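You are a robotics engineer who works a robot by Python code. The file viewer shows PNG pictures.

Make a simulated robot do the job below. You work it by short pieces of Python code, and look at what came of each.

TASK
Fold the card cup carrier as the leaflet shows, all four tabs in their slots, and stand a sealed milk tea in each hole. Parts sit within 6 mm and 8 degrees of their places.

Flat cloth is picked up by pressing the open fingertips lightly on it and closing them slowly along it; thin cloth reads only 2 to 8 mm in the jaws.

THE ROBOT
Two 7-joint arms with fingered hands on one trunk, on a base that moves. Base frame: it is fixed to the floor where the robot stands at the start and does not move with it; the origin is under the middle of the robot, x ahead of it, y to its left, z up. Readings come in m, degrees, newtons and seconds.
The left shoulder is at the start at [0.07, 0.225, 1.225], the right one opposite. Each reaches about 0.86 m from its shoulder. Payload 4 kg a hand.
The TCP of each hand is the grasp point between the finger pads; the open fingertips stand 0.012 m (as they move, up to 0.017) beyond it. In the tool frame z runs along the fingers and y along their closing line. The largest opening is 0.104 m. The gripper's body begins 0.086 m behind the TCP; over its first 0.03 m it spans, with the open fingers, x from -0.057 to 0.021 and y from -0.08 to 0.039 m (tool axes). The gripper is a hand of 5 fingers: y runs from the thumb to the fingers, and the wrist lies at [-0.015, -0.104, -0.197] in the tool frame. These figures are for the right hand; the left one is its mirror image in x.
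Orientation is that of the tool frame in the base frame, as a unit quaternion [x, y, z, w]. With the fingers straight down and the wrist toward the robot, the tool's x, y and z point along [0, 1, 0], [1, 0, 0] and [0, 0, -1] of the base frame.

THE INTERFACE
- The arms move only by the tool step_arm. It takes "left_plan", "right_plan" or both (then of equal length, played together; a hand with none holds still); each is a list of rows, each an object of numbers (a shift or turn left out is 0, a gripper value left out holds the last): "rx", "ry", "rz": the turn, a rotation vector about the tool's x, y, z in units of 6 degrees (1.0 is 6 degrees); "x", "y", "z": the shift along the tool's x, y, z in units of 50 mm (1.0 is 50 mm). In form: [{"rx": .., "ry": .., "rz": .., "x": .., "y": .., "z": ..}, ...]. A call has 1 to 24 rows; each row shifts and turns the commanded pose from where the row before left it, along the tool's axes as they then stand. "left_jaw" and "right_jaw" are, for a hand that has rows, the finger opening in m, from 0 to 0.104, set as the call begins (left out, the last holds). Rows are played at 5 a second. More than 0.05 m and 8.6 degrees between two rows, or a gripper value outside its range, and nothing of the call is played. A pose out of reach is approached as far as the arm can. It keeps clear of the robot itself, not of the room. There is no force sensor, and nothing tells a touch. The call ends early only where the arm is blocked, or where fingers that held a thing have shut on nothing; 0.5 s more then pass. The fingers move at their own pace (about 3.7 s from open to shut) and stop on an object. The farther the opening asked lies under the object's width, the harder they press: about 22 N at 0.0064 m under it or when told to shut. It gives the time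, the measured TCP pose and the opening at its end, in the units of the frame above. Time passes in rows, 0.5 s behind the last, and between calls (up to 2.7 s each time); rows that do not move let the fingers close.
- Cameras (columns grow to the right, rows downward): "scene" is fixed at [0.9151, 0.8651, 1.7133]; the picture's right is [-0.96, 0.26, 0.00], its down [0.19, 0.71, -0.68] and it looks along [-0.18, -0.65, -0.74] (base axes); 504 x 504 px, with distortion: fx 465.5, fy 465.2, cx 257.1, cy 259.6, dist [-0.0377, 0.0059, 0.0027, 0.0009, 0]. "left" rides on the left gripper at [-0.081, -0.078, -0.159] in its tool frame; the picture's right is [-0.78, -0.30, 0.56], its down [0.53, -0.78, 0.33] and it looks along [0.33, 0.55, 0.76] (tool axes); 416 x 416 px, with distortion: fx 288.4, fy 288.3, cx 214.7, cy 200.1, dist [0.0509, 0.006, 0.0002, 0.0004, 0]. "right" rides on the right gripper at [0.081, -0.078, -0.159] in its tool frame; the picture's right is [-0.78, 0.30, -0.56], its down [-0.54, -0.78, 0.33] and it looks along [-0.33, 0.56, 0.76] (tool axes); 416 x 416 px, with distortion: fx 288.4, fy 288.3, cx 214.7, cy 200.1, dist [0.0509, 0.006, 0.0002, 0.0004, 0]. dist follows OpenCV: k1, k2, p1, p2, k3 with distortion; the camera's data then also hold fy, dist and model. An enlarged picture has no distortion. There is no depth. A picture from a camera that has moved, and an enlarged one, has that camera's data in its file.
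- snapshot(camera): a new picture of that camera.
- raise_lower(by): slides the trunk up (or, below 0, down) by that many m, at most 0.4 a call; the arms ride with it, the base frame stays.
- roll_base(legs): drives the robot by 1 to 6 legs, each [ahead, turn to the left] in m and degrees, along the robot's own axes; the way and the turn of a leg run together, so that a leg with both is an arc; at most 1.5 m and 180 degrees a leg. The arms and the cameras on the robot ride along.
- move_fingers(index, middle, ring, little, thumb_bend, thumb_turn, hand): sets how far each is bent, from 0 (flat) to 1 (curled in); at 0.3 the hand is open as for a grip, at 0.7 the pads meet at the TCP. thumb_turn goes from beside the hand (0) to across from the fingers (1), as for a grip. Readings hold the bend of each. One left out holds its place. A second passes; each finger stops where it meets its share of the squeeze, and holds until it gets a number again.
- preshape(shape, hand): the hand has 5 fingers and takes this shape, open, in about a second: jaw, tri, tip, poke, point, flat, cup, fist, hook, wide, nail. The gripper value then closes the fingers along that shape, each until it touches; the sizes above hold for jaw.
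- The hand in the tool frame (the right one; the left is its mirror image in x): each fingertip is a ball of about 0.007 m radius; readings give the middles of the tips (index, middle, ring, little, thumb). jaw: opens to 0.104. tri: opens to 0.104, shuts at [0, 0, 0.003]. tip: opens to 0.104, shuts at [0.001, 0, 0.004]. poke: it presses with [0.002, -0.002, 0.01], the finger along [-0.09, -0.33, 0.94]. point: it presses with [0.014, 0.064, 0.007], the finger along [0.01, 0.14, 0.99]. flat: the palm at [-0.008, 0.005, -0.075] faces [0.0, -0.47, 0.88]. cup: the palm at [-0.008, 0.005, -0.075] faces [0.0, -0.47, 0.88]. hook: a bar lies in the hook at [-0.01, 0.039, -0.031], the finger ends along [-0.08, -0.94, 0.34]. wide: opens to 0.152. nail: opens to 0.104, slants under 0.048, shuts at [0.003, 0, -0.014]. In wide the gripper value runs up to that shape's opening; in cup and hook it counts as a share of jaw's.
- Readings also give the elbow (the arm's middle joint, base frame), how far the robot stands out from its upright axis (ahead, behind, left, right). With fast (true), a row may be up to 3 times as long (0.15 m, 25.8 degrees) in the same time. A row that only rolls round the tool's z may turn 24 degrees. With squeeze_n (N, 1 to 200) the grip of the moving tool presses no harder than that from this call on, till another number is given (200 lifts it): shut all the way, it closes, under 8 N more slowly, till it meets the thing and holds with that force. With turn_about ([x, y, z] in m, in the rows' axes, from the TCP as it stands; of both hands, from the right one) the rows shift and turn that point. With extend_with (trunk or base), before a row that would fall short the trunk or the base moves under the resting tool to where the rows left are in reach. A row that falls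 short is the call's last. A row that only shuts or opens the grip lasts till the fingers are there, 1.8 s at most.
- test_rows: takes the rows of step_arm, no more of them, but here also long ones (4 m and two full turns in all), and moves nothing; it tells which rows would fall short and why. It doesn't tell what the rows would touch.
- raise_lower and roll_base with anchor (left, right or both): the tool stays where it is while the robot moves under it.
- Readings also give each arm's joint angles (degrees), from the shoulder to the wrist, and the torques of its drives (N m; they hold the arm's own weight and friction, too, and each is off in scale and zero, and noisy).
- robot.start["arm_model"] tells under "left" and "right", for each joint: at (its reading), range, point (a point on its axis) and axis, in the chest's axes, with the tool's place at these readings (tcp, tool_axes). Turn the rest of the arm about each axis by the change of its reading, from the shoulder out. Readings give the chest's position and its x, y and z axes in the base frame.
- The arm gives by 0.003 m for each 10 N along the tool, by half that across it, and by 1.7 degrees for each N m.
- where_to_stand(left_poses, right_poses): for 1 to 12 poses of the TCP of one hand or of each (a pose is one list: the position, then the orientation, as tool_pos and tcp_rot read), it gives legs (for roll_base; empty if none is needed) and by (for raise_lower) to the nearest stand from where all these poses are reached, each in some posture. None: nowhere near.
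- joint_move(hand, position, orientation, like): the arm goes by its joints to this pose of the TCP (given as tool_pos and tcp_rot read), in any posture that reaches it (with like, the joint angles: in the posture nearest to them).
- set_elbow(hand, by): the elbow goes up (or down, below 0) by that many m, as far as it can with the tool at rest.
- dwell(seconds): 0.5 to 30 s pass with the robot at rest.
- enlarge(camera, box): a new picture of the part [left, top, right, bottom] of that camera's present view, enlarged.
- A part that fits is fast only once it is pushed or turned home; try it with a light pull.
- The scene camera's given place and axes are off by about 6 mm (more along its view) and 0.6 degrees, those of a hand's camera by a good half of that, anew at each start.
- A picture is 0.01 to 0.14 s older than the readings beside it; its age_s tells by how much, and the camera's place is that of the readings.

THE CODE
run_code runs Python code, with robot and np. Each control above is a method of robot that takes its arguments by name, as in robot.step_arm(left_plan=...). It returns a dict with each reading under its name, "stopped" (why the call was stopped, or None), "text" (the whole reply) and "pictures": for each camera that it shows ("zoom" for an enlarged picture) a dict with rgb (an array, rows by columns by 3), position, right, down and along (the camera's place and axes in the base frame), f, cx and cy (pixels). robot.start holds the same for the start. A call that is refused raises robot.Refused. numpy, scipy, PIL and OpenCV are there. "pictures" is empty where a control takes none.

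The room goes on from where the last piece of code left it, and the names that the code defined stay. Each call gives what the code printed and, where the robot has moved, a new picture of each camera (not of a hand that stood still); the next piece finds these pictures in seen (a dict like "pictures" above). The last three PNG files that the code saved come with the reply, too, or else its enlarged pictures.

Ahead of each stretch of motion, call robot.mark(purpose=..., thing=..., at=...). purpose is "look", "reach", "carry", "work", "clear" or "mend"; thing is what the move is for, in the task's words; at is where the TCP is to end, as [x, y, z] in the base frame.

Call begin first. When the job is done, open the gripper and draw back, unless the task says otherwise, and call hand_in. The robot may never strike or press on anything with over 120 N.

Request:
begin()

```text
The code runs in /workdir/runs/start0.
clock: 0.0
left_tool_pos: [0.5308, 0.188, 1.1469]
left_tcp_rot: [0.707, 0.707, 0.001, 0.001]
left_finger_gap: 0.1035
left_shape: jaw
left_bend: [0.3, 0.3, 0.3, 0.3, 0.3, 0.97]
left_fingertips: [[-0.0058, 0.0592, 0.0031], [0.0108, 0.0592, 0.0039], [0.0282, 0.0598, 0.0002], [0.043, 0.0573, -0.0183], [-0.0001, -0.0584, 0.0016]]
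left_joint angles: [75.0, 42.8, -47.8, 115.4, 57.8, -105.3, 54.3]
left_joint torques: [14.1, 1.29, 6.86, 0.9, -0.46, 0.59, 0.05]
left_elbow: [0.3161, 0.4382, 1.1708]
right_tool_pos: [0.4685, -0.2008, 1.1254]
right_tcp_rot: [0.707, 0.707, 0.0, 0.0]
right_finger_gap: 0.1039
right_shape: jaw
right_bend: [0.3, 0.3, 0.3, 0.3, 0.3, 0.97]
right_fingertips: [[0.0061, 0.0577, 0.003], [-0.0111, 0.0594, 0.004], [-0.0284, 0.0591, 0.0001], [-0.0433, 0.0569, -0.0186], [-0.0001, -0.0587, 0.0014]]
right_joint angles: [86.8, 57.1, -65.1, 129.6, 67.6, -95.3, 66.7]
right_joint torques: [13.47, 0.36, 9.0, -1.87, -0.67, 0.42, -0.07]
right_elbow: [0.2624, -0.4941, 1.2189]
trunk travel left (down, up): [-0.72, 0.22]
robot x, y, heading: [-0.0002, -0.0018, 0.1]
stands out: [0.607, 0.27, 0.516, 0.564]
chest position: [0.001, 0.0007, 1.224]
chest axes: [[1.0, 0.0, -0.0002], [0.0, 1.0, 0.0], [0.0002, 0.0, 1.0]]
at 0 s; pictures: scene, right, left
```

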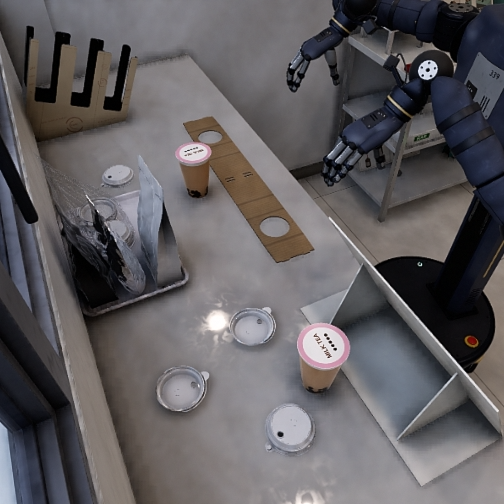

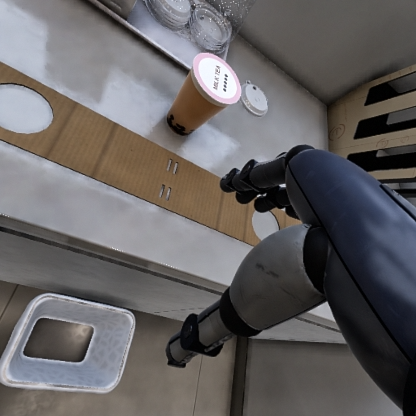

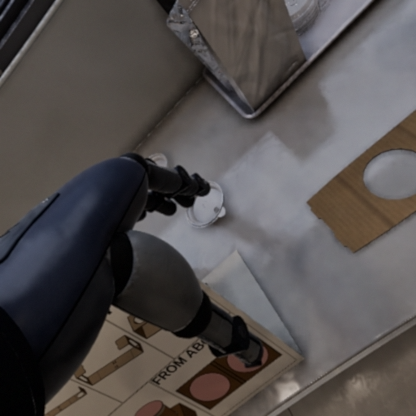

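```python
from PIL import Image
import json
print(robot.start.keys())
for k,v in robot.start['pictures'].items():
    print(k,{a:b for a,b in v.items() if a!='rgb'})
print(json.dumps(robot.start['arm_model'],default=str))
def save(p,name):
    Image.fromarray(np.asarray(p['rgb']).astype(np.uint8)).save(name)
r=robot.enlarge(camera='scene',box=[170,105,330,270]); z1=r['pictures']['zoom']; save(z1,'a.png')
print(z1['rgb'].shape,{a:b for a,b in z1.items() if a!='rgb'})
r=robot.enlarge(camera='left',box=[40,216,310,416]); z2=r['pictures']['zoom']; save(z2,'b.png')
r=robot.enlarge(camera='right',box=[100,110,240,250]); z3=r['pictures']['zoom']; save(z3,'c.png')
```

```text
dict_keys(['stopped', 'text', 'clock', 'left_tool_pos', 'left_tcp_rot', 'left_finger_gap', 'left_shape', 'left_bend', 'left_fingertips', 'left_joint angles', 'left_joint torques', 'left_elbow', 'right_tool_pos', 'right_tcp_rot', 'right_finger_gap', 'right_shape', 'right_bend', 'right_fingertips', 'right_joint angles', 'right_joint torques', 'right_elbow', 'trunk travel left (down, up)', 'robot x, y, heading', 'stands out', 'chest position', 'chest axes', 'pictures', 'arm_model'])
scene {'position': array([0.9151, 0.8651, 1.7133]), 'right': array([-0.9647,  0.2635,  0.    ]), 'down': array([ 0.1939,  0.7098, -0.6772]), 'along': array([-0.1784, -0.6533, -0.7358]), 'f': 465.5, 'cx': 257.1, 'cy': 259.6, 'fy': 465.2, 'dist': array([-0.0377,  0.0059,  0.0027,  0.0009,  0.    ]), 'model': 'radial', 'age_s': 0.026}
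right {'position': array([ 0.3897, -0.1202,  1.2853]), 'right': array([ 0.2973, -0.7763,  0.5559]), 'down': array([-0.7781, -0.5344, -0.3303]), 'along': array([ 0.5534, -0.3343, -0.7629]), 'f': 288.4, 'cx': 214.7, 'cy': 200.1, 'fy': 288.3, 'dist': array([0.0509, 0.006 , 0.0002, 0.0004, 0.    ]), 'model': 'radial', 'age_s': 0.039}
left {'position': array([0.4533, 0.1076, 1.3057]), 'right': array([-0.2958, -0.7772, -0.5554]), 'down': array([-0.778 ,  0.5334, -0.3318]), 'along': array([ 0.5542,  0.3339, -0.7625]), 'f': 288.4, 'cx': 214.7, 'cy': 200.1, 'fy': 288.3, 'dist': array([0.0509, 0.006 , 0.0002, 0.0004, 0.    ]), 'model': 'radial', 'age_s': 0.049}
{"left": {"at": [75.01, 42.79, -47.84, 115.42, 57.76, -105.28, 54.31], "range": [[-66.0, 170.0], [-23.0, 147.0], [-147.0, 147.0], [2.0, 144.0], [-164.0, 164.0], [-115.0, 115.0], [-172.0, 172.0]], "point": [[0.0698, 0.155, 0.0001], [0.0698, 0.225, 0.0001], [0.14, 0.2923, -0.0187], [0.3169, 0.4383, -0.0521], [0.3643, 0.3683, 0.0034], [0.4258, 0.2032, 0.1192], [0.4589, 0.2032, 0.0753]], "axis": [[0.0, -1.0, 0.0], [0.2584, 0.0, 0.966], [-0.7089, -0.6793, 0.1896], [0.2489, -0.4926, -0.8339], [-0.2917, 0.7829, -0.5495], [-0.6483, -0.5842, -0.4882], [-0.6015, 0.0, 0.7989]], "slides": [false, false, false, false, false, false, false], "tcp": [0.5302, 0.1882, -0.078], "tool_axes": [[-0.0009, 1.0, -0.0006], [1.0, 0.0009, -0.0004], [-0.0004, -0.0006, -1.0]]}, "right": {"at": [86.76, 57.14, -65.12, 129.58, 67.62, -95.28, 66.75], "range": [[-66.0, 170.0], [-23.0, 147.0], [-147.0, 147.0], [2.0, 144.0], [-164.0, 164.0], [-115.0, 115.0], [-172.0, 172.0]], "point": [[0.0698, -0.155, 0.0001], [0.0698, -0.225, 0.0001], [0.1234, -0.3081, -0.0029], [0.2642, -0.4923, -0.0025], [0.3083, -0.4083, 0.0326], [0.363, -0.2155, 0.098], [0.3961, -0.2155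, 0.0541]], "axis": [[0.0, -1.0, 0.0], [-0.0563, 0.0, -0.9984], [0.5417, -0.84, -0.0306], [-0.3018, -0.2283, 0.9256], [0.2595, 0.9146, 0.3102], [0.7334, -0.3956, 0.5528], [0.6018, -0.0005, -0.7987]], "slides": [false, false, false, false, false, false, false], "tcp": [0.4675, -0.2006, -0.0992], "tool_axes": [[0.0009, 1.0, 0.0001], [1.0, -0.0009, -0.0001], [-0.0001, 0.0001, -1.0]]}}
(504, 504, 3) {'position': array([0.9151, 0.8651, 1.7133]), 'right': array([-0.9647,  0.2635,  0.    ]), 'down': array([ 0.1939,  0.7098, -0.6772]), 'along': array([-0.1784, -0.6533, -0.7358]), 'f': 1409.0, 'cx': 273.8, 'cy': 472.3, 'age_s': 0.026}
at 0 s; pictures: a.png, b.png, c.png
```

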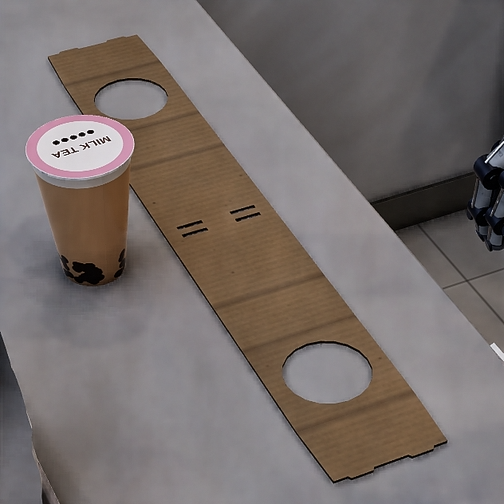

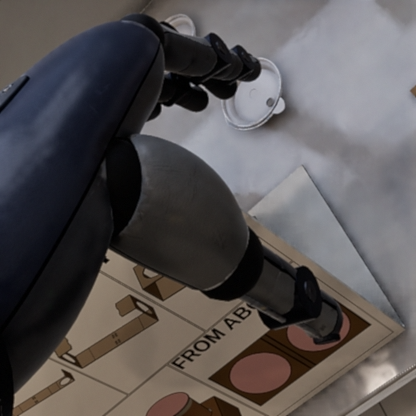

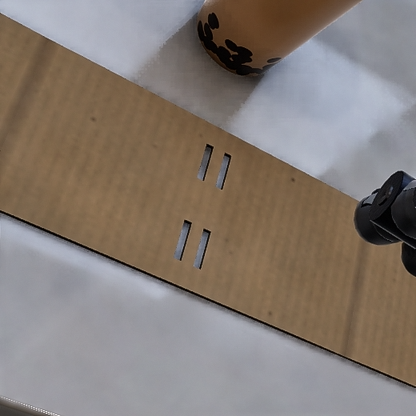

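```python
def zoom(cam,box,name=None,scale=2):
    r=robot.enlarge(camera=cam,box=box); z=r['pictures']['zoom']
    if name:
        im=Image.fromarray(np.asarray(z['rgb']).astype(np.uint8))
        im.resize((im.width*scale,im.height*scale),Image.LANCZOS).save(name)
    return z
zl1=zoom('left',[40,286,170,416],'a.png')
zl2=zoom('left',[296,120,416,260],'b.png')
zr1=zoom('right',[0,50,130,180],'c.png')
```

```text
at 0 s; pictures: a.png, b.png, c.png
```

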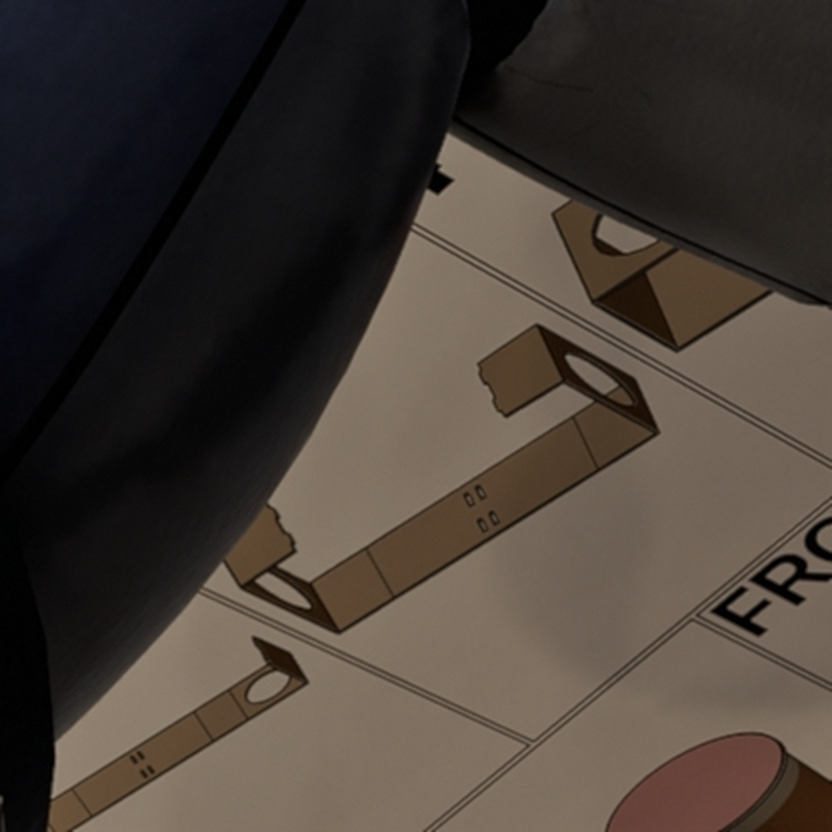

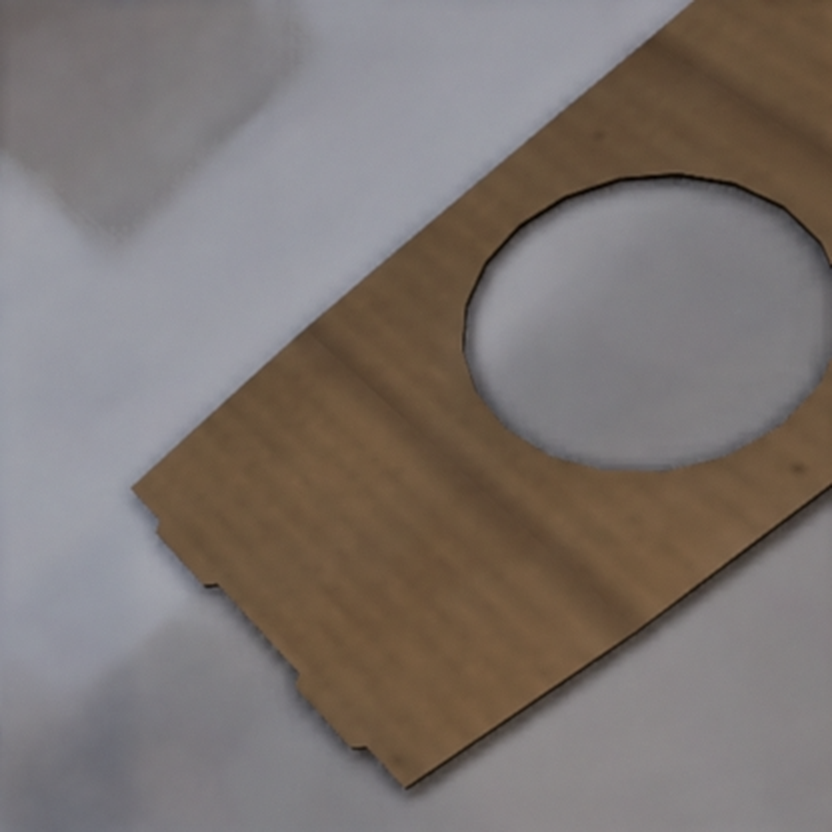

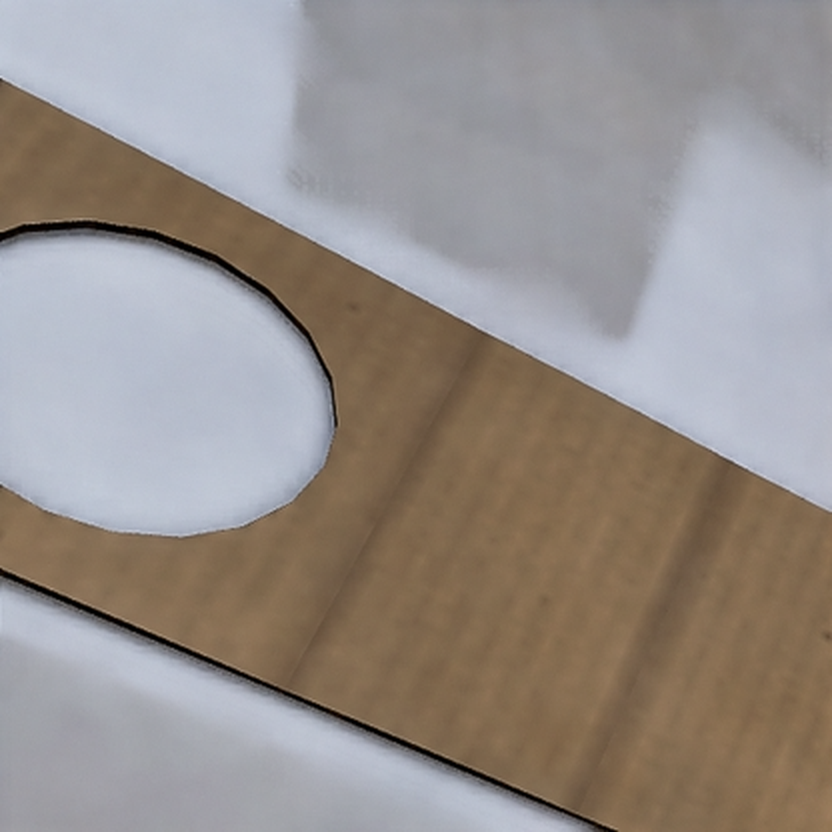

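```python
zs1=zoom('scene',[244,190,328,274],'a.png')
zs2=zoom('scene',[200,140,284,224],'b.png')
zs3=zoom('scene',[168,105,252,189],'c.png')
```

```text
at 0 s; pictures: a.png, b.png, c.png
```

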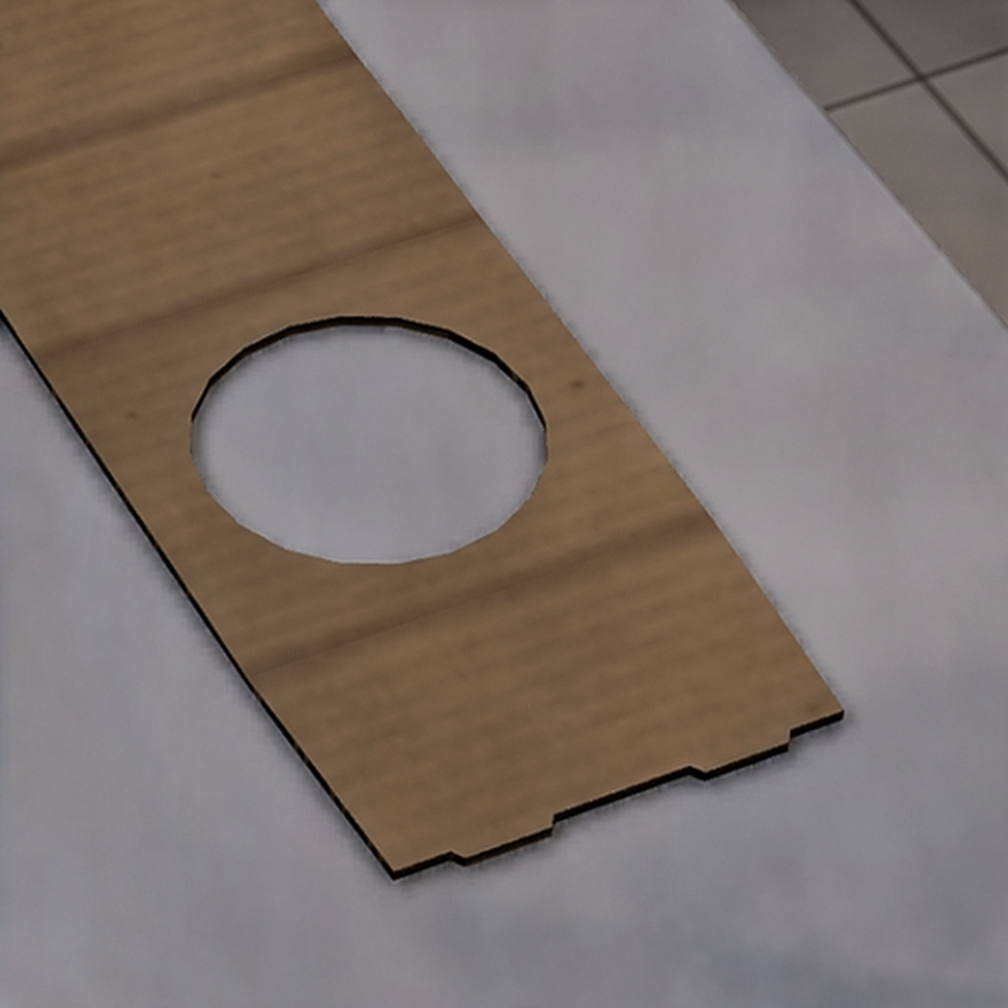

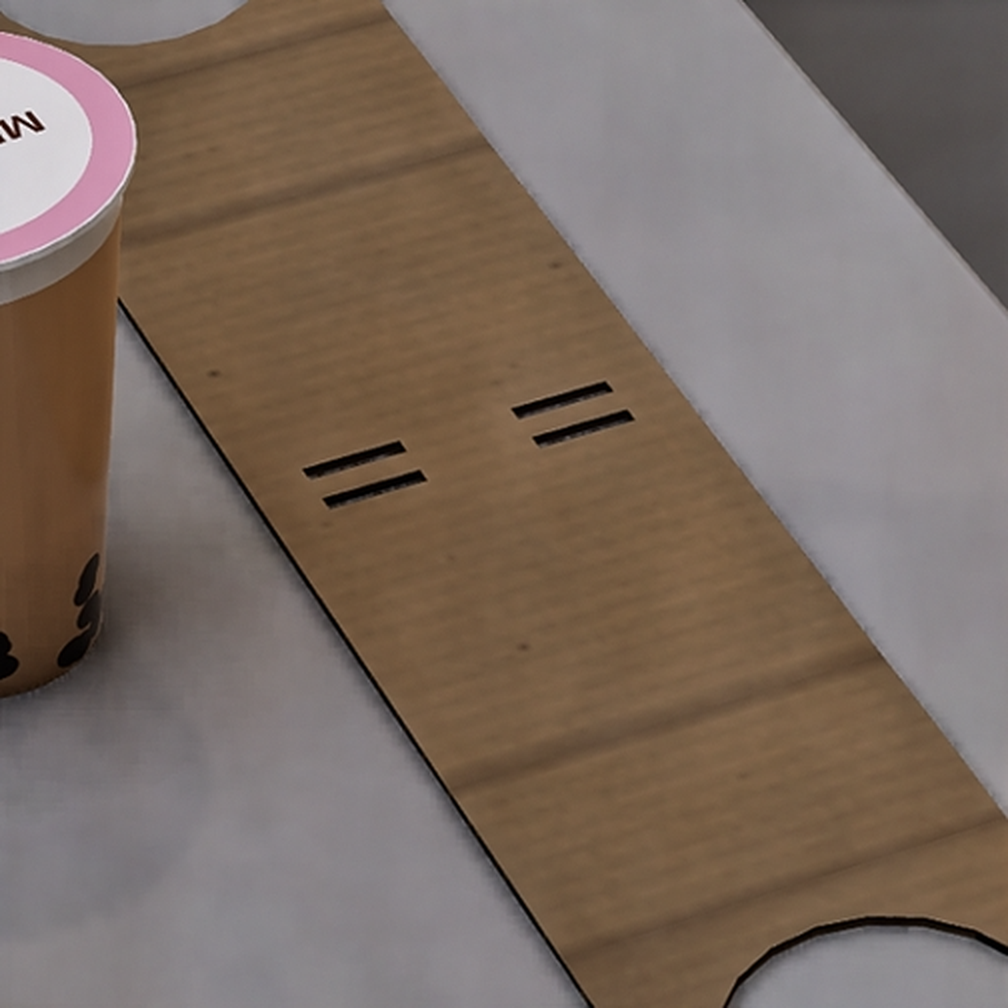

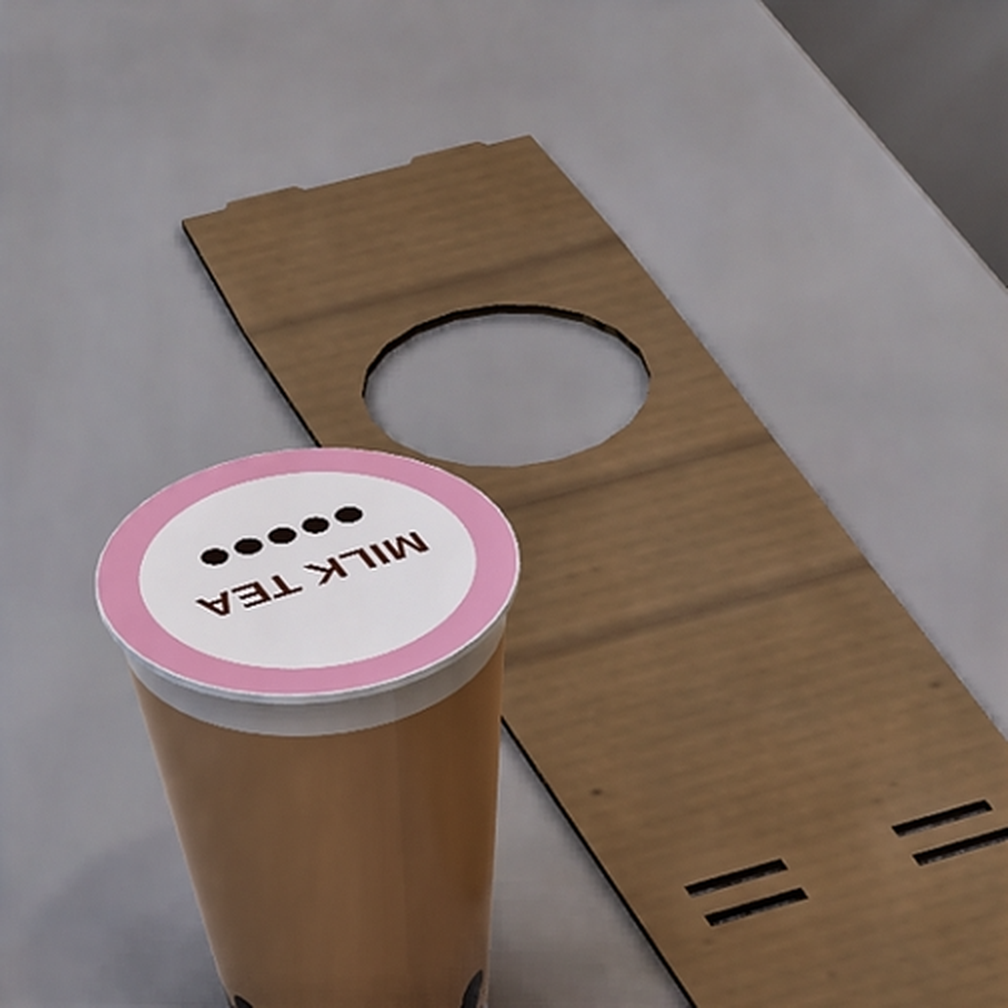

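```python
import cv2
from scipy.spatial.transform import Rotation as Rot
def ray(p,u,v,s=1):
    u=(u+0.5)/s-0.5; v=(v+0.5)/s-0.5
    fy=p.get('fy',p['f'])
    if 'dist' in p and p['dist'] is not None:
        K=np.array([[p['f'],0,p['cx']],[0,fy,p['cy']],[0,0,1]])
        x,y=cv2.undistortPoints(np.array([[[u,v]]],float),K,np.array(p['dist'],float))[0,0]
    else:
        x=(u-p['cx'])/p['f']; y=(v-p['cy'])/fy
    d=x*np.array(p['right'])+y*np.array(p['down'])+np.array(p['along'])
    return np.array(p['position'],float),d/np.linalg.norm(d)
def proj(p,X,s=1):
    X=np.atleast_2d(X)-np.array(p['position'])
    z=X@np.array(p['along']); x=X@np.array(p['right'])/z; y=X@np.array(p['down'])/z
    if 'dist' in p and p['dist'] is not None:
        k1,k2,p1,p2,k3=p['dist']; r2=x*x+y*y; c=1+k1*r2+k2*r2**2+k3*r2**3
        x,y=x*c+2*p1*x*y+p2*(r2+2*x*x), y*c+p1*(r2+2*y*y)+2*p2*x*y
    return (np.stack([x*p['f']+p['cx'],y*p.get('fy',p['f'])+p['cy']],1)+0.5)*s-0.5
def tri(*rays):
    A=np.zeros((3,3));b=np.zeros(3)
    for o,d in rays:
        M=np.eye(3)-np.outer(d,d);A+=M;b+=M@o
    X=np.linalg.solve(A,b)
    return X,[np.linalg.norm(np.cross(X-o,d)) for o,d in rays]
def onz(r,z):
    o,d=r; return o+d*(z-o[2])/d[2]
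np.set_printoptions(precision=4,suppress=True,linewidth=150)
print('left far corner',tri(ray(zs1,394,873,2),ray(zl2,131,488,2)))
print('left near corner',tri(ray(zs1,844,710,2),ray(zl2,407,786,2)))
print('L crease1 far',tri(ray(zs1,247,676,2),ray(zl2,311,325,2)))
print('L crease1 near',tri(ray(zs1,711,518,2),ray(zl2,647,622,2)))
print('L crease2 far',tri(ray(zs1,38,362,2),ray(zl2,655,36,2)), tri(ray(zs1,38,362,2),ray(zr1,485,333,2)), tri(ray(zl2,655,36,2),ray(zr1,485,333,2)))
print('dot',tri(ray(zs1,131,415,2),ray(zl2,599,135,2)), tri(ray(zs1,131,415,2),ray(zr1,353,308,2)), tri(ray(zl2,599,135,2),ray(zr1,353,308,2)))
print('dot2',tri(ray(zs1,577,384,2),ray(zl2,798,467,2)))
print('dots',tri(ray(zs2,523,647,2),ray(z3,93.5,119)),tri(ray(zs2,213,373,2),ray(z3,292.5,180)),tri(ray(zs2,555,265,2),ray(z3,269.5,314)))
zr2=zoom('right',[135,145,205,215],'a.png')
zr3=zoom('right',[220,160,320,260],'b.png')
zr4=zoom('right',[155,45,255,145],'c.png')
```

```text
left far corner (array([0.6657, 0.1477, 0.8758]), [np.float64(0.004344370256041639), np.float64(0.004344370256041647)])
left near corner (array([0.5636, 0.1298, 0.879 ]), [np.float64(0.0030608685157441436), np.float64(0.003060868515743973)])
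L crease1 far (array([0.6792, 0.0875, 0.8761]), [np.float64(0.00491581540868699), np.float64(0.004915815408686792)])
L crease1 near (array([0.5716, 0.0687, 0.879 ]), [np.float64(0.003157571300298965), np.float64(0.003157571300298906)])
L crease2 far (array([ 0.6976, -0.0155,  0.8768]), [np.float64(0.005830118452623091), np.float64(0.0058301184526228875)]) (array([ 0.6975, -0.0264,  0.8709]), [np.float64(0.002175205757028652), np.float64(0.002175205757028403)]) (array([ 0.7105, -0.0198,  0.8476]), [np.float64(0.0015845688285198837), np.float64(0.0015845688285199637)])
dot (array([0.6822, 0.0083, 0.8784]), [np.float64(0.006273241190655471), np.float64(0.006273241190655454)]) (array([ 0.6817, -0.0033,  0.8715]), [np.float64(0.002693856222705899), np.float64(0.0026938562227056973)]) (array([0.6948, 0.0052, 0.8466]), [np.float64(0.0013625555285130347), np.float64(0.001362555528513177)])
dot2 (array([0.5865, 0.0256, 0.8818]), [np.float64(0.004789087418929979), np.float64(0.004789087418930079)])
dots (array([ 0.68  , -0.1315,  0.8732]), [np.float64(0.0033440117402373922), np.float64(0.0033440117402374872)]) (array([ 0.7285, -0.2524,  0.8736]), [np.float64(0.004856634957794706), np.float64(0.004856634957794636)]) (array([ 0.6354, -0.2724,  0.8753]), [np.float64(0.004490663042724706), np.float64(0.00449066304272479)])
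at 0 s; pictures: a.png, b.png, c.png
```

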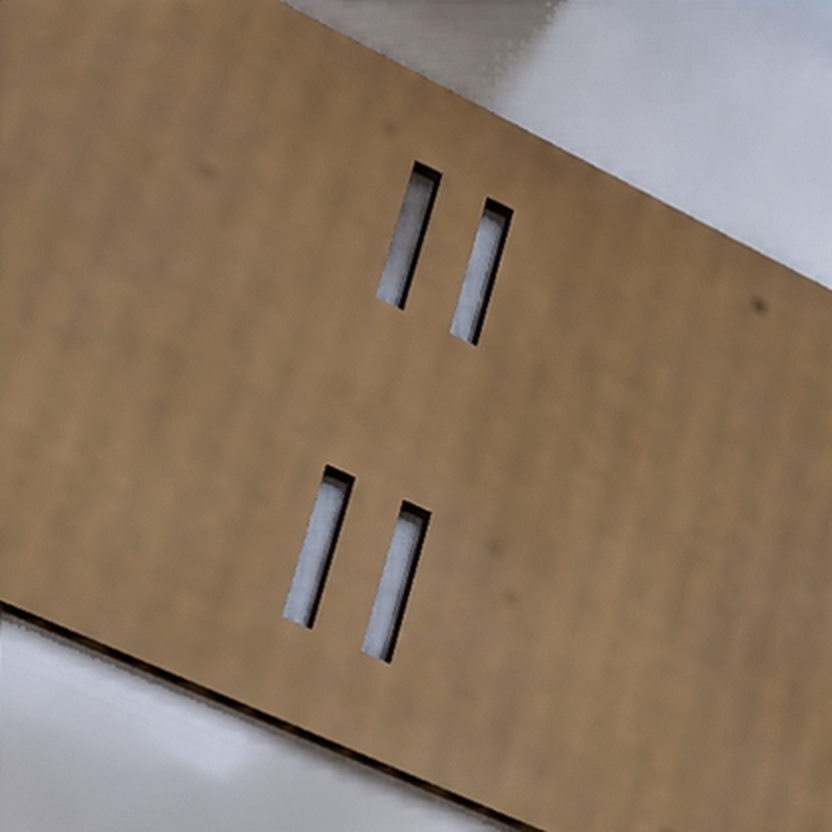

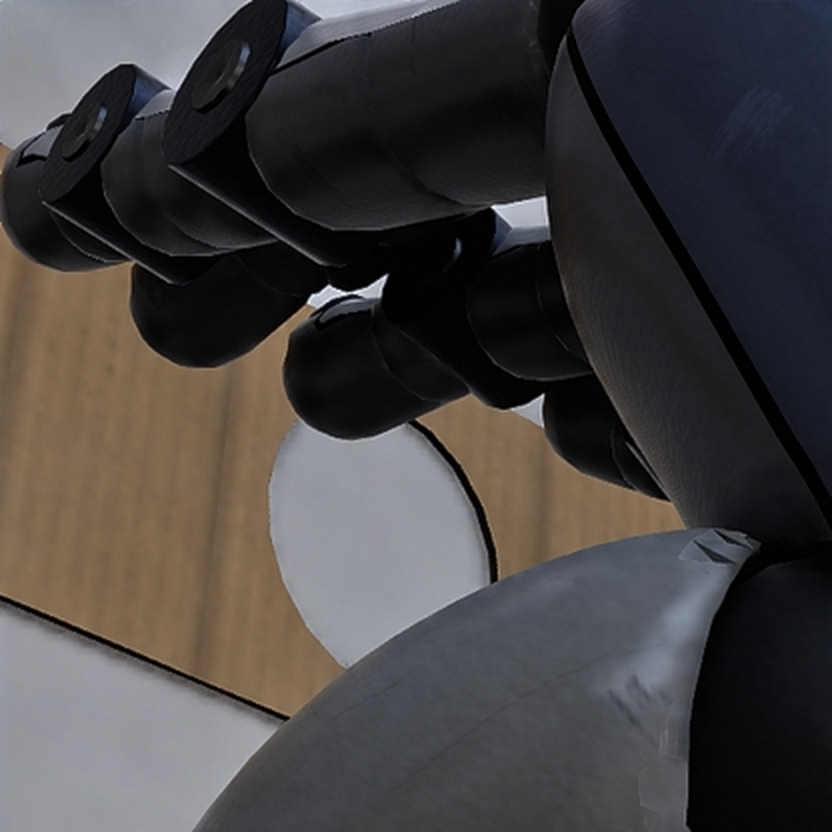

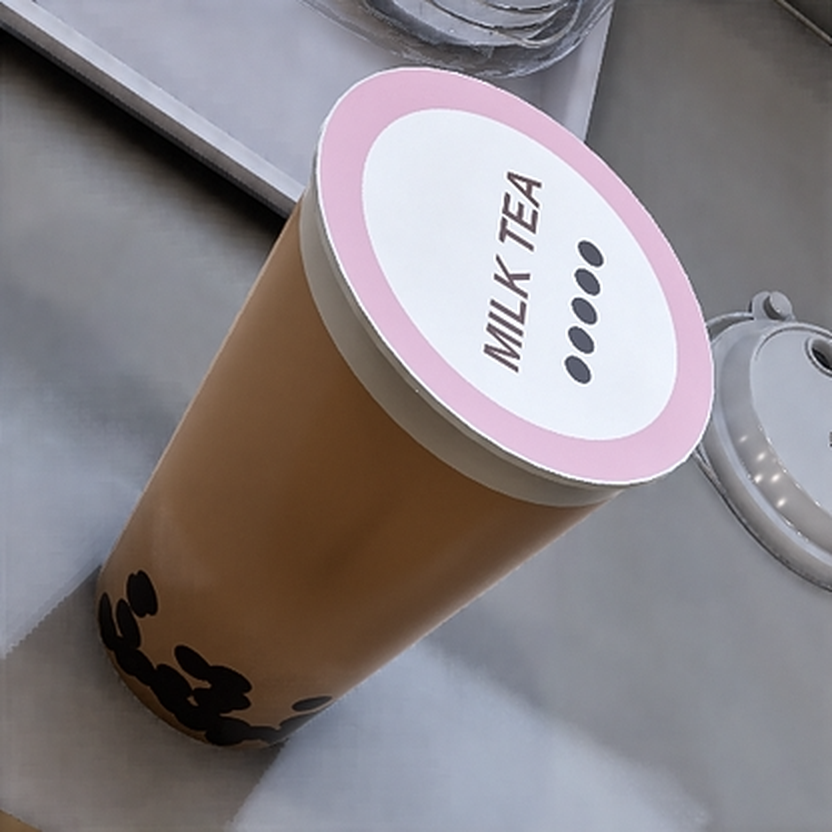

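```python
Z=0.874
pts={'Lend far':(zs1,394,873),'Lend near':(zs1,844,710),'Lc1 far':(zs1,247,676),'Lc1 near':(zs1,711,518),'Lc2 far':(zs1,38,362),'Lc2 near':(zs1,483,219),
'Lc3 far':(zs2,452,788),'Lc3 near':(zs2,884,654),'Rc3 near':(zs2,489,143),'Rc3 near b':(zs3,866,562),'Rc2 near':(zs3,772,436),'Rc1 near':(zs3,620,238),'Rc1 far':(zs3,246,334),'Rend far':(zs3,182,220),'Rend near':(zs3,530,135),
'tab a':(zs1,451,852),'tab b':(zs1,467,859),'tab c':(zs1,552,827),'tab d':(zs1,555,815),'tab e':(zs1,691,766),'tab f':(zs1,707,773),'tab g':(zs1,788,743),'tab h':(zs1,791,730),
's1a':(zs2,302,468),'s1b':(zs2,401,440),'s1c':(zs2,407,451),'s1d':(zs2,309,480),'s2a':(zs2,321,498),'s2b':(zs2,421,469),'s2c':(zs2,428,481),'s2d':(zs2,329,510),
's3a':(zs2,511,408),'s3b':(zs2,607,381),'s3c':(zs2,614,392),'s3d':(zs2,518,420),'s4a':(zs2,531,437),'s4b':(zs2,628,409),'s4c':(zs2,635,420),'s4d':(zs2,539,449)}
P={k:onz(ray(*v,2),Z) for k,v in pts.items()}
C=np.mean([P[k] for k in P if k[0]=='s'],0)
a=P['Lc2 near']-P['Rc2 near'];a/=np.linalg.norm(a); w=np.array([a[1],-a[0],0])
print(C,a,np.degrees(np.arctan2(-a[0],a[1])))
for k in P: print(k,P[k],round((P[k]-C)@a*1000,1),round((P[k]-C)@w*1000,1))
sl=[(415,160),(442,174),(403,311),(375,296),(487,197),(515,210),(476,346),(449,333),(327,463),(355,477),(311,630),(282,617),(403,499),(432,512),(389,664),(360,650)]
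S=np.array([onz(ray(zr2,*p,2),Z) for p in sl]); c2=S.mean(0); print(c2)
print(np.c_[(S-c2)@a,(S-c2)@w]*1000)
def ortho(p,x0,x1,y0,y1,z,res=0.001):
    xs=np.arange(x1,x0,-res); ys=np.arange(y1,y0,-res)
    X,Y=np.meshgrid(xs,ys,indexing='ij')
    uv=proj(p,np.c_[X.ravel(),Y.ravel(),np.full(X.size,z)]).astype(np.float32)
    return cv2.remap(np.asarray(p['rgb']).astype(np.uint8),uv[:,0].reshape(X.shape),uv[:,1].reshape(X.shape),cv2.INTER_CUBIC)
sc=robot.start['pictures']['scene']
im=ortho(sc,0.3,1.3,-0.9,0.9,0.872,0.0015)
for x in np.arange(0.3,1.31,0.1):
    r=int((1.3-x)/0.0015); cv2.line(im,(0,r),(im.shape[1],r),(0,255,0),1); cv2.putText(im,'%.1f'%x,(0,r-2),0,0.4,(255,255,0))
for y in np.arange(-0.9,0.91,0.1):
    c=int((0.9-y)/0.0015); cv2.line(im,(c,0),(c,im.shape[0]),(0,255,0),1); cv2.putText(im,'%.1f'%y,(c+2,12),0,0.4,(255,255,0))
Image.fromarray(im).save('a.png')
print('cup top centre dot',tri(ray(zs3,282,535,2),ray(zr4,584,311,2)))
zs4=zoom('scene',[282,315,366,399],'b.png')
zs5=zoom('scene',[270,0,470,200],'c.png')
```

```text
[ 0.6757 -0.2135  0.874 ] [-0.1704  0.9854  0.    ] 9.810460710790174
Lend far [0.668  0.1425 0.874 ] 352.1 53.0
Lend near [0.5637 0.1232 0.874 ] 350.8 -53.0
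Lc1 far [0.6815 0.0807 0.874 ] 288.9 55.9
Lc1 near [0.5717 0.0613 0.874 ] 288.5 -55.7
Lc2 far [ 0.6996 -0.0252  0.874 ] 181.4 55.7
Lc2 near [ 0.5897 -0.0451  0.874 ] 180.6 -56.0
Lc3 far [ 0.7103 -0.0893  0.874 ] 116.5 55.2
Lc3 near [ 0.6003 -0.1093  0.874 ] 115.5 -56.5
Rc3 near [ 0.6402 -0.3369  0.874 ] -115.6 -56.0
Rc3 near b [ 0.6411 -0.3381  0.874 ] -116.9 -55.4
Rc2 near [ 0.6515 -0.4023  0.874 ] -181.9 -56.0
Rc1 near [ 0.6702 -0.5109  0.874 ] -292.1 -56.1
Rc1 far [ 0.7808 -0.4898  0.874 ] -290.1 56.5
Rend far [ 0.7885 -0.5531  0.874 ] -353.8 53.3
Rend near [ 0.6837 -0.5722  0.874 ] -354.8 -53.2
tab a [0.6551 0.14   0.874 ] 351.8 39.9
tab b [0.6525 0.1427 0.874 ] 354.9 37.8
tab c [0.633  0.1388 0.874 ] 354.4 17.9
tab d [0.6314 0.1358 0.874 ] 351.7 15.8
tab e [0.5999 0.13   0.874 ] 351.4 -16.2
tab f [0.5973 0.1328 0.874 ] 354.6 -18.2
tab g [0.5783 0.1291 0.874 ] 354.2 -37.6
tab h [0.5764 0.1257 0.874 ] 351.2 -40.1
s1a [ 0.7176 -0.2151  0.874 ] -8.8 41.0
s1b [ 0.6916 -0.2196  0.874 ] -8.7 14.6
s1c [ 0.6912 -0.215   0.874 ] -4.1 15.0
s1d [ 0.717 -0.21   0.874] -3.6 41.3
s2a [ 0.7157 -0.2024  0.874 ] 4.2 41.3
s2b [ 0.6895 -0.2071  0.874 ] 4.0 14.7
s2c [ 0.689 -0.202  0.874] 9.1 15.0
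s2d [ 0.7149 -0.1973  0.874 ] 9.3 41.4
s3a [ 0.6623 -0.225   0.874 ] -9.1 -15.2
s3b [ 0.6365 -0.2294  0.874 ] -9.0 -41.3
s3c [ 0.636  -0.2246  0.874 ] -4.2 -41.0
s3d [ 0.6618 -0.2198  0.874 ] -3.9 -14.8
s4a [ 0.6604 -0.2124  0.874 ] 3.7 -14.9
s4b [ 0.6344 -0.217   0.874 ] 3.6 -41.3
s4c [ 0.6339 -0.2122  0.874 ] 8.4 -41.0
s4d [ 0.6597 -0.2072  0.874 ] 9.0 -14.7
[ 0.67   -0.2059  0.874 ]
[[  8.7034  39.8518]
 [  4.1015  39.8428]
 [  3.9076  14.5169]
 [  8.5874  14.6987]
 [ -3.6322  39.8829]
 [ -8.4384  40.127 ]
 [ -8.2906  14.6925]
 [ -3.7471  14.6359]
 [  8.2964 -14.5158]
 [  3.7895 -14.6494]
 [  3.6534 -40.0953]
 [  8.1424 -40.0783]
 [ -3.935  -14.5781]
 [ -8.6409 -14.4902]
 [ -8.5622 -40.0015]
 [ -3.9353 -39.8399]]
cup top centre dot (array([ 0.8056, -0.1918,  1.0019]), [np.float64(0.0048212157330992204), np.float64(0.004821215733099094)])
at 0 s; pictures: a.png, b.png, c.png
```

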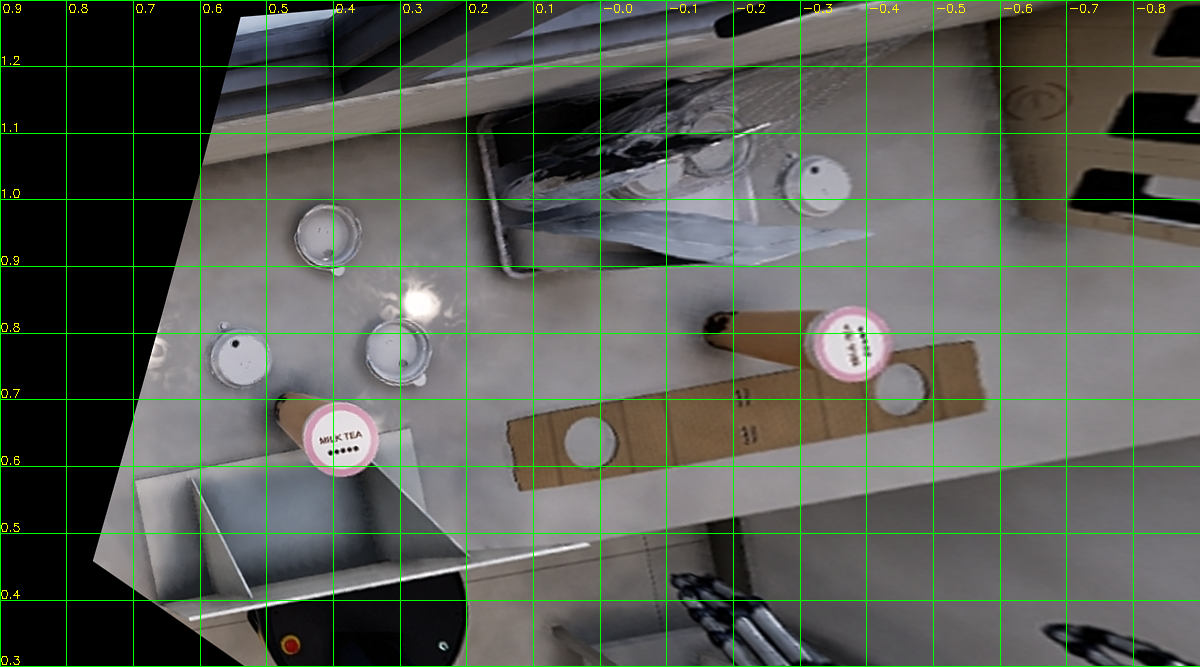

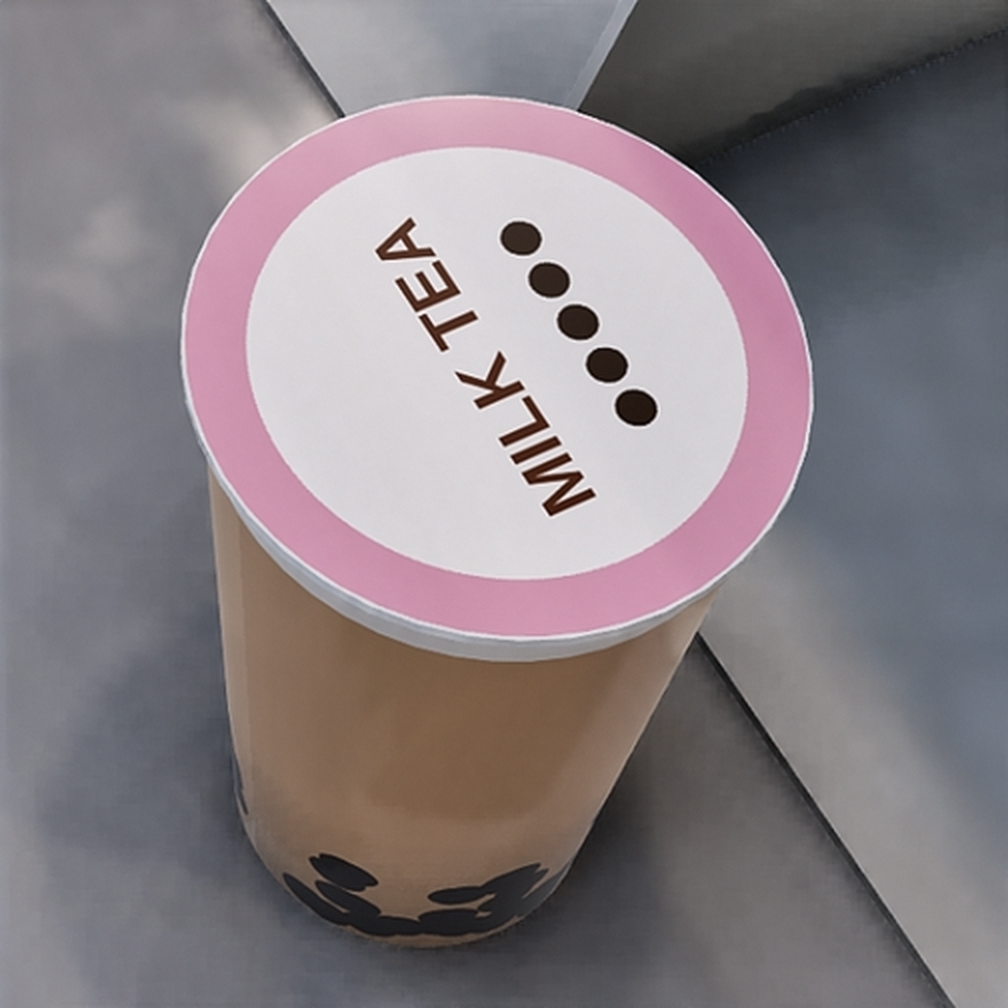

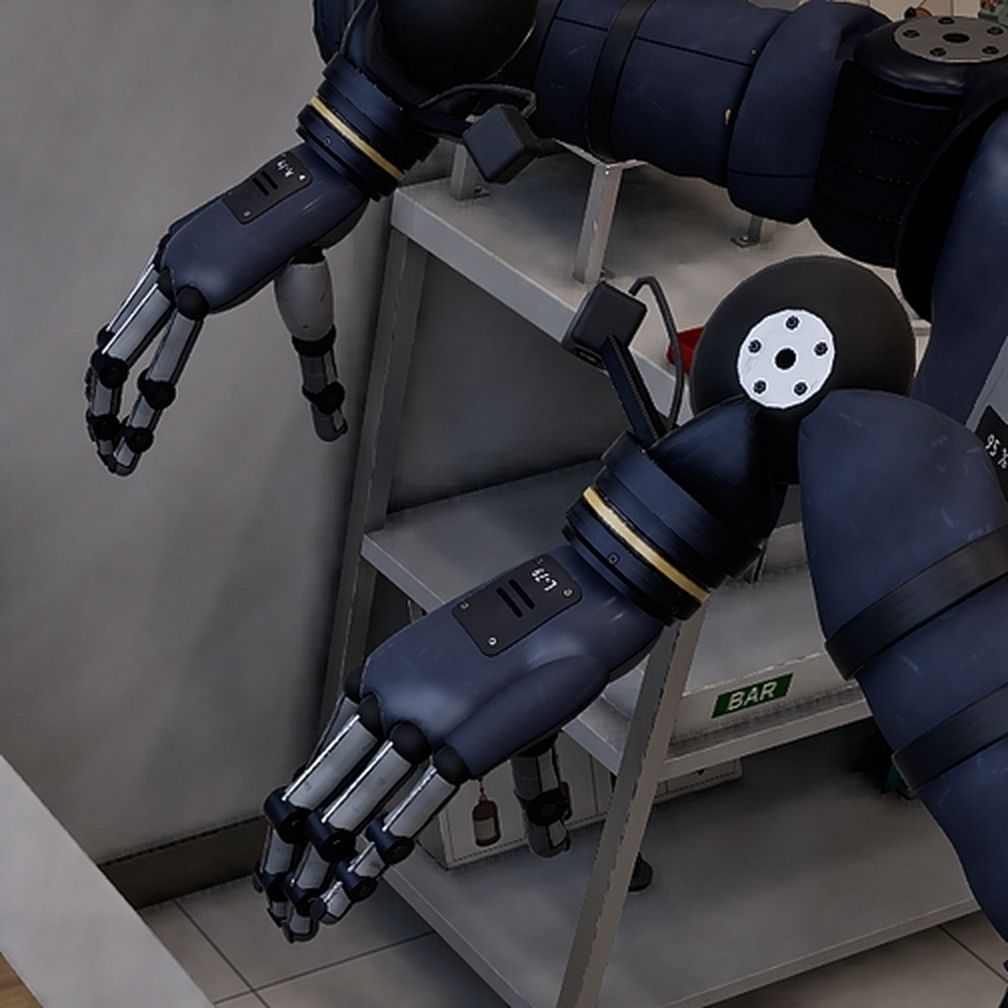

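```python
L0=robot.start['pictures']['left'];R0=robot.start['pictures']['right']
print('stand base corner',tri(ray(sc,301,309),ray(L0,236,249)))
print('face bottom corner',onz(ray(L0,303,357),0.872))
for z in (1.05,1.1,1.15): print(z,onz(ray(sc,330,217),z),onz(ray(sc,503,418),z))
for z in (0,0.2,0.3,0.4): print('bin',z,[onz(ray(R0,*p),z)[:2] for p in [(42,293),(135,313),(110,394),(0,385)]])
print('cart leg',onz(ray(sc,383,220),0),onz(ray(sc,338,178),0), 'wall',onz(ray(sc,300,176),0))
print('floor/cabinet',onz(ray(R0,15,283),0),onz(ray(R0,240,338),0),onz(ray(R0,235,410),0))
for p in [(zs1,725,0),(zs1,1007,332),(zs2,742,0),(zs2,1007,318),(zs3,757,0),(zs3,1007,292)]:
    X=onz(ray(*p,2),0.871); print('edge',X,(X-C)@a,(X-C)@w)
print('counter corner',onz(ray(sc,187,55),0.871))
zoom('scene',[290,0,504,230],'a.png'); zoom('scene',[280,200,504,504],'b.png'); zoom('right',[0,180,240,416],'c.png')
```

```text
stand base corner (array([0.6556, 0.2912, 0.8741]), [np.float64(0.001269207510075915), np.float64(0.0012692075100758369)])
face bottom corner [0.4731 0.2587 0.872 ]
1.05 [0.573  0.1984 1.05  ] [0.4856 0.6809 1.05  ]
1.1 [0.5988 0.2486 1.1   ] [0.518  0.6948 1.1   ]
1.15 [0.6245 0.2989 1.15  ] [0.5504 0.7087 1.15  ]
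bin 0 [array([ 0.5346, -0.1721]), array([ 0.6005, -0.5258]), array([ 0.3245, -0.5682]), array([ 0.2637, -0.224 ])]
bin 0.2 [array([ 0.5121, -0.164 ]), array([ 0.5677, -0.4627]), array([ 0.3347, -0.4985]), array([ 0.2833, -0.2078])]
bin 0.3 [array([ 0.5008, -0.16  ]), array([ 0.5513, -0.4311]), array([ 0.3398, -0.4636]), array([ 0.2931, -0.1997])]
bin 0.4 [array([ 0.4895, -0.1559]), array([ 0.5349, -0.3996]), array([ 0.3448, -0.4288]), array([ 0.3029, -0.1917])]
cart leg [-0.2391 -0.7591 -0.    ] [-0.1426 -1.1701  0.    ] wall [ 0.0709 -1.2478 -0.    ]
floor/cabinet [ 0.5315 -0.0792  0.    ] [ 0.7019 -1.0854  0.    ] [ 0.4199 -1.1468  0.    ]
edge [ 0.509  -0.1086  0.871 ] 0.131809833152537 -0.14637022892159263
edge [0.4867 0.0192 0.871 ] 0.2615374863537434 -0.14653314756416067
edge [ 0.5569 -0.3883  0.871 ] -0.1519787074979685 -0.1468193709303606
edge [ 0.5309 -0.2321  0.871 ] 0.006386763184680403 -0.1457933192839527
edge [ 0.6015 -0.6353  0.871 ] -0.40301373883837976 -0.14495900366683986
edge [ 0.5703 -0.4595  0.871 ] -0.22445936520119292 -0.14573484864710942
counter corner [ 0.6869 -1.0926  0.871 ]
at 0 s; pictures: a.png, b.png, c.png
```

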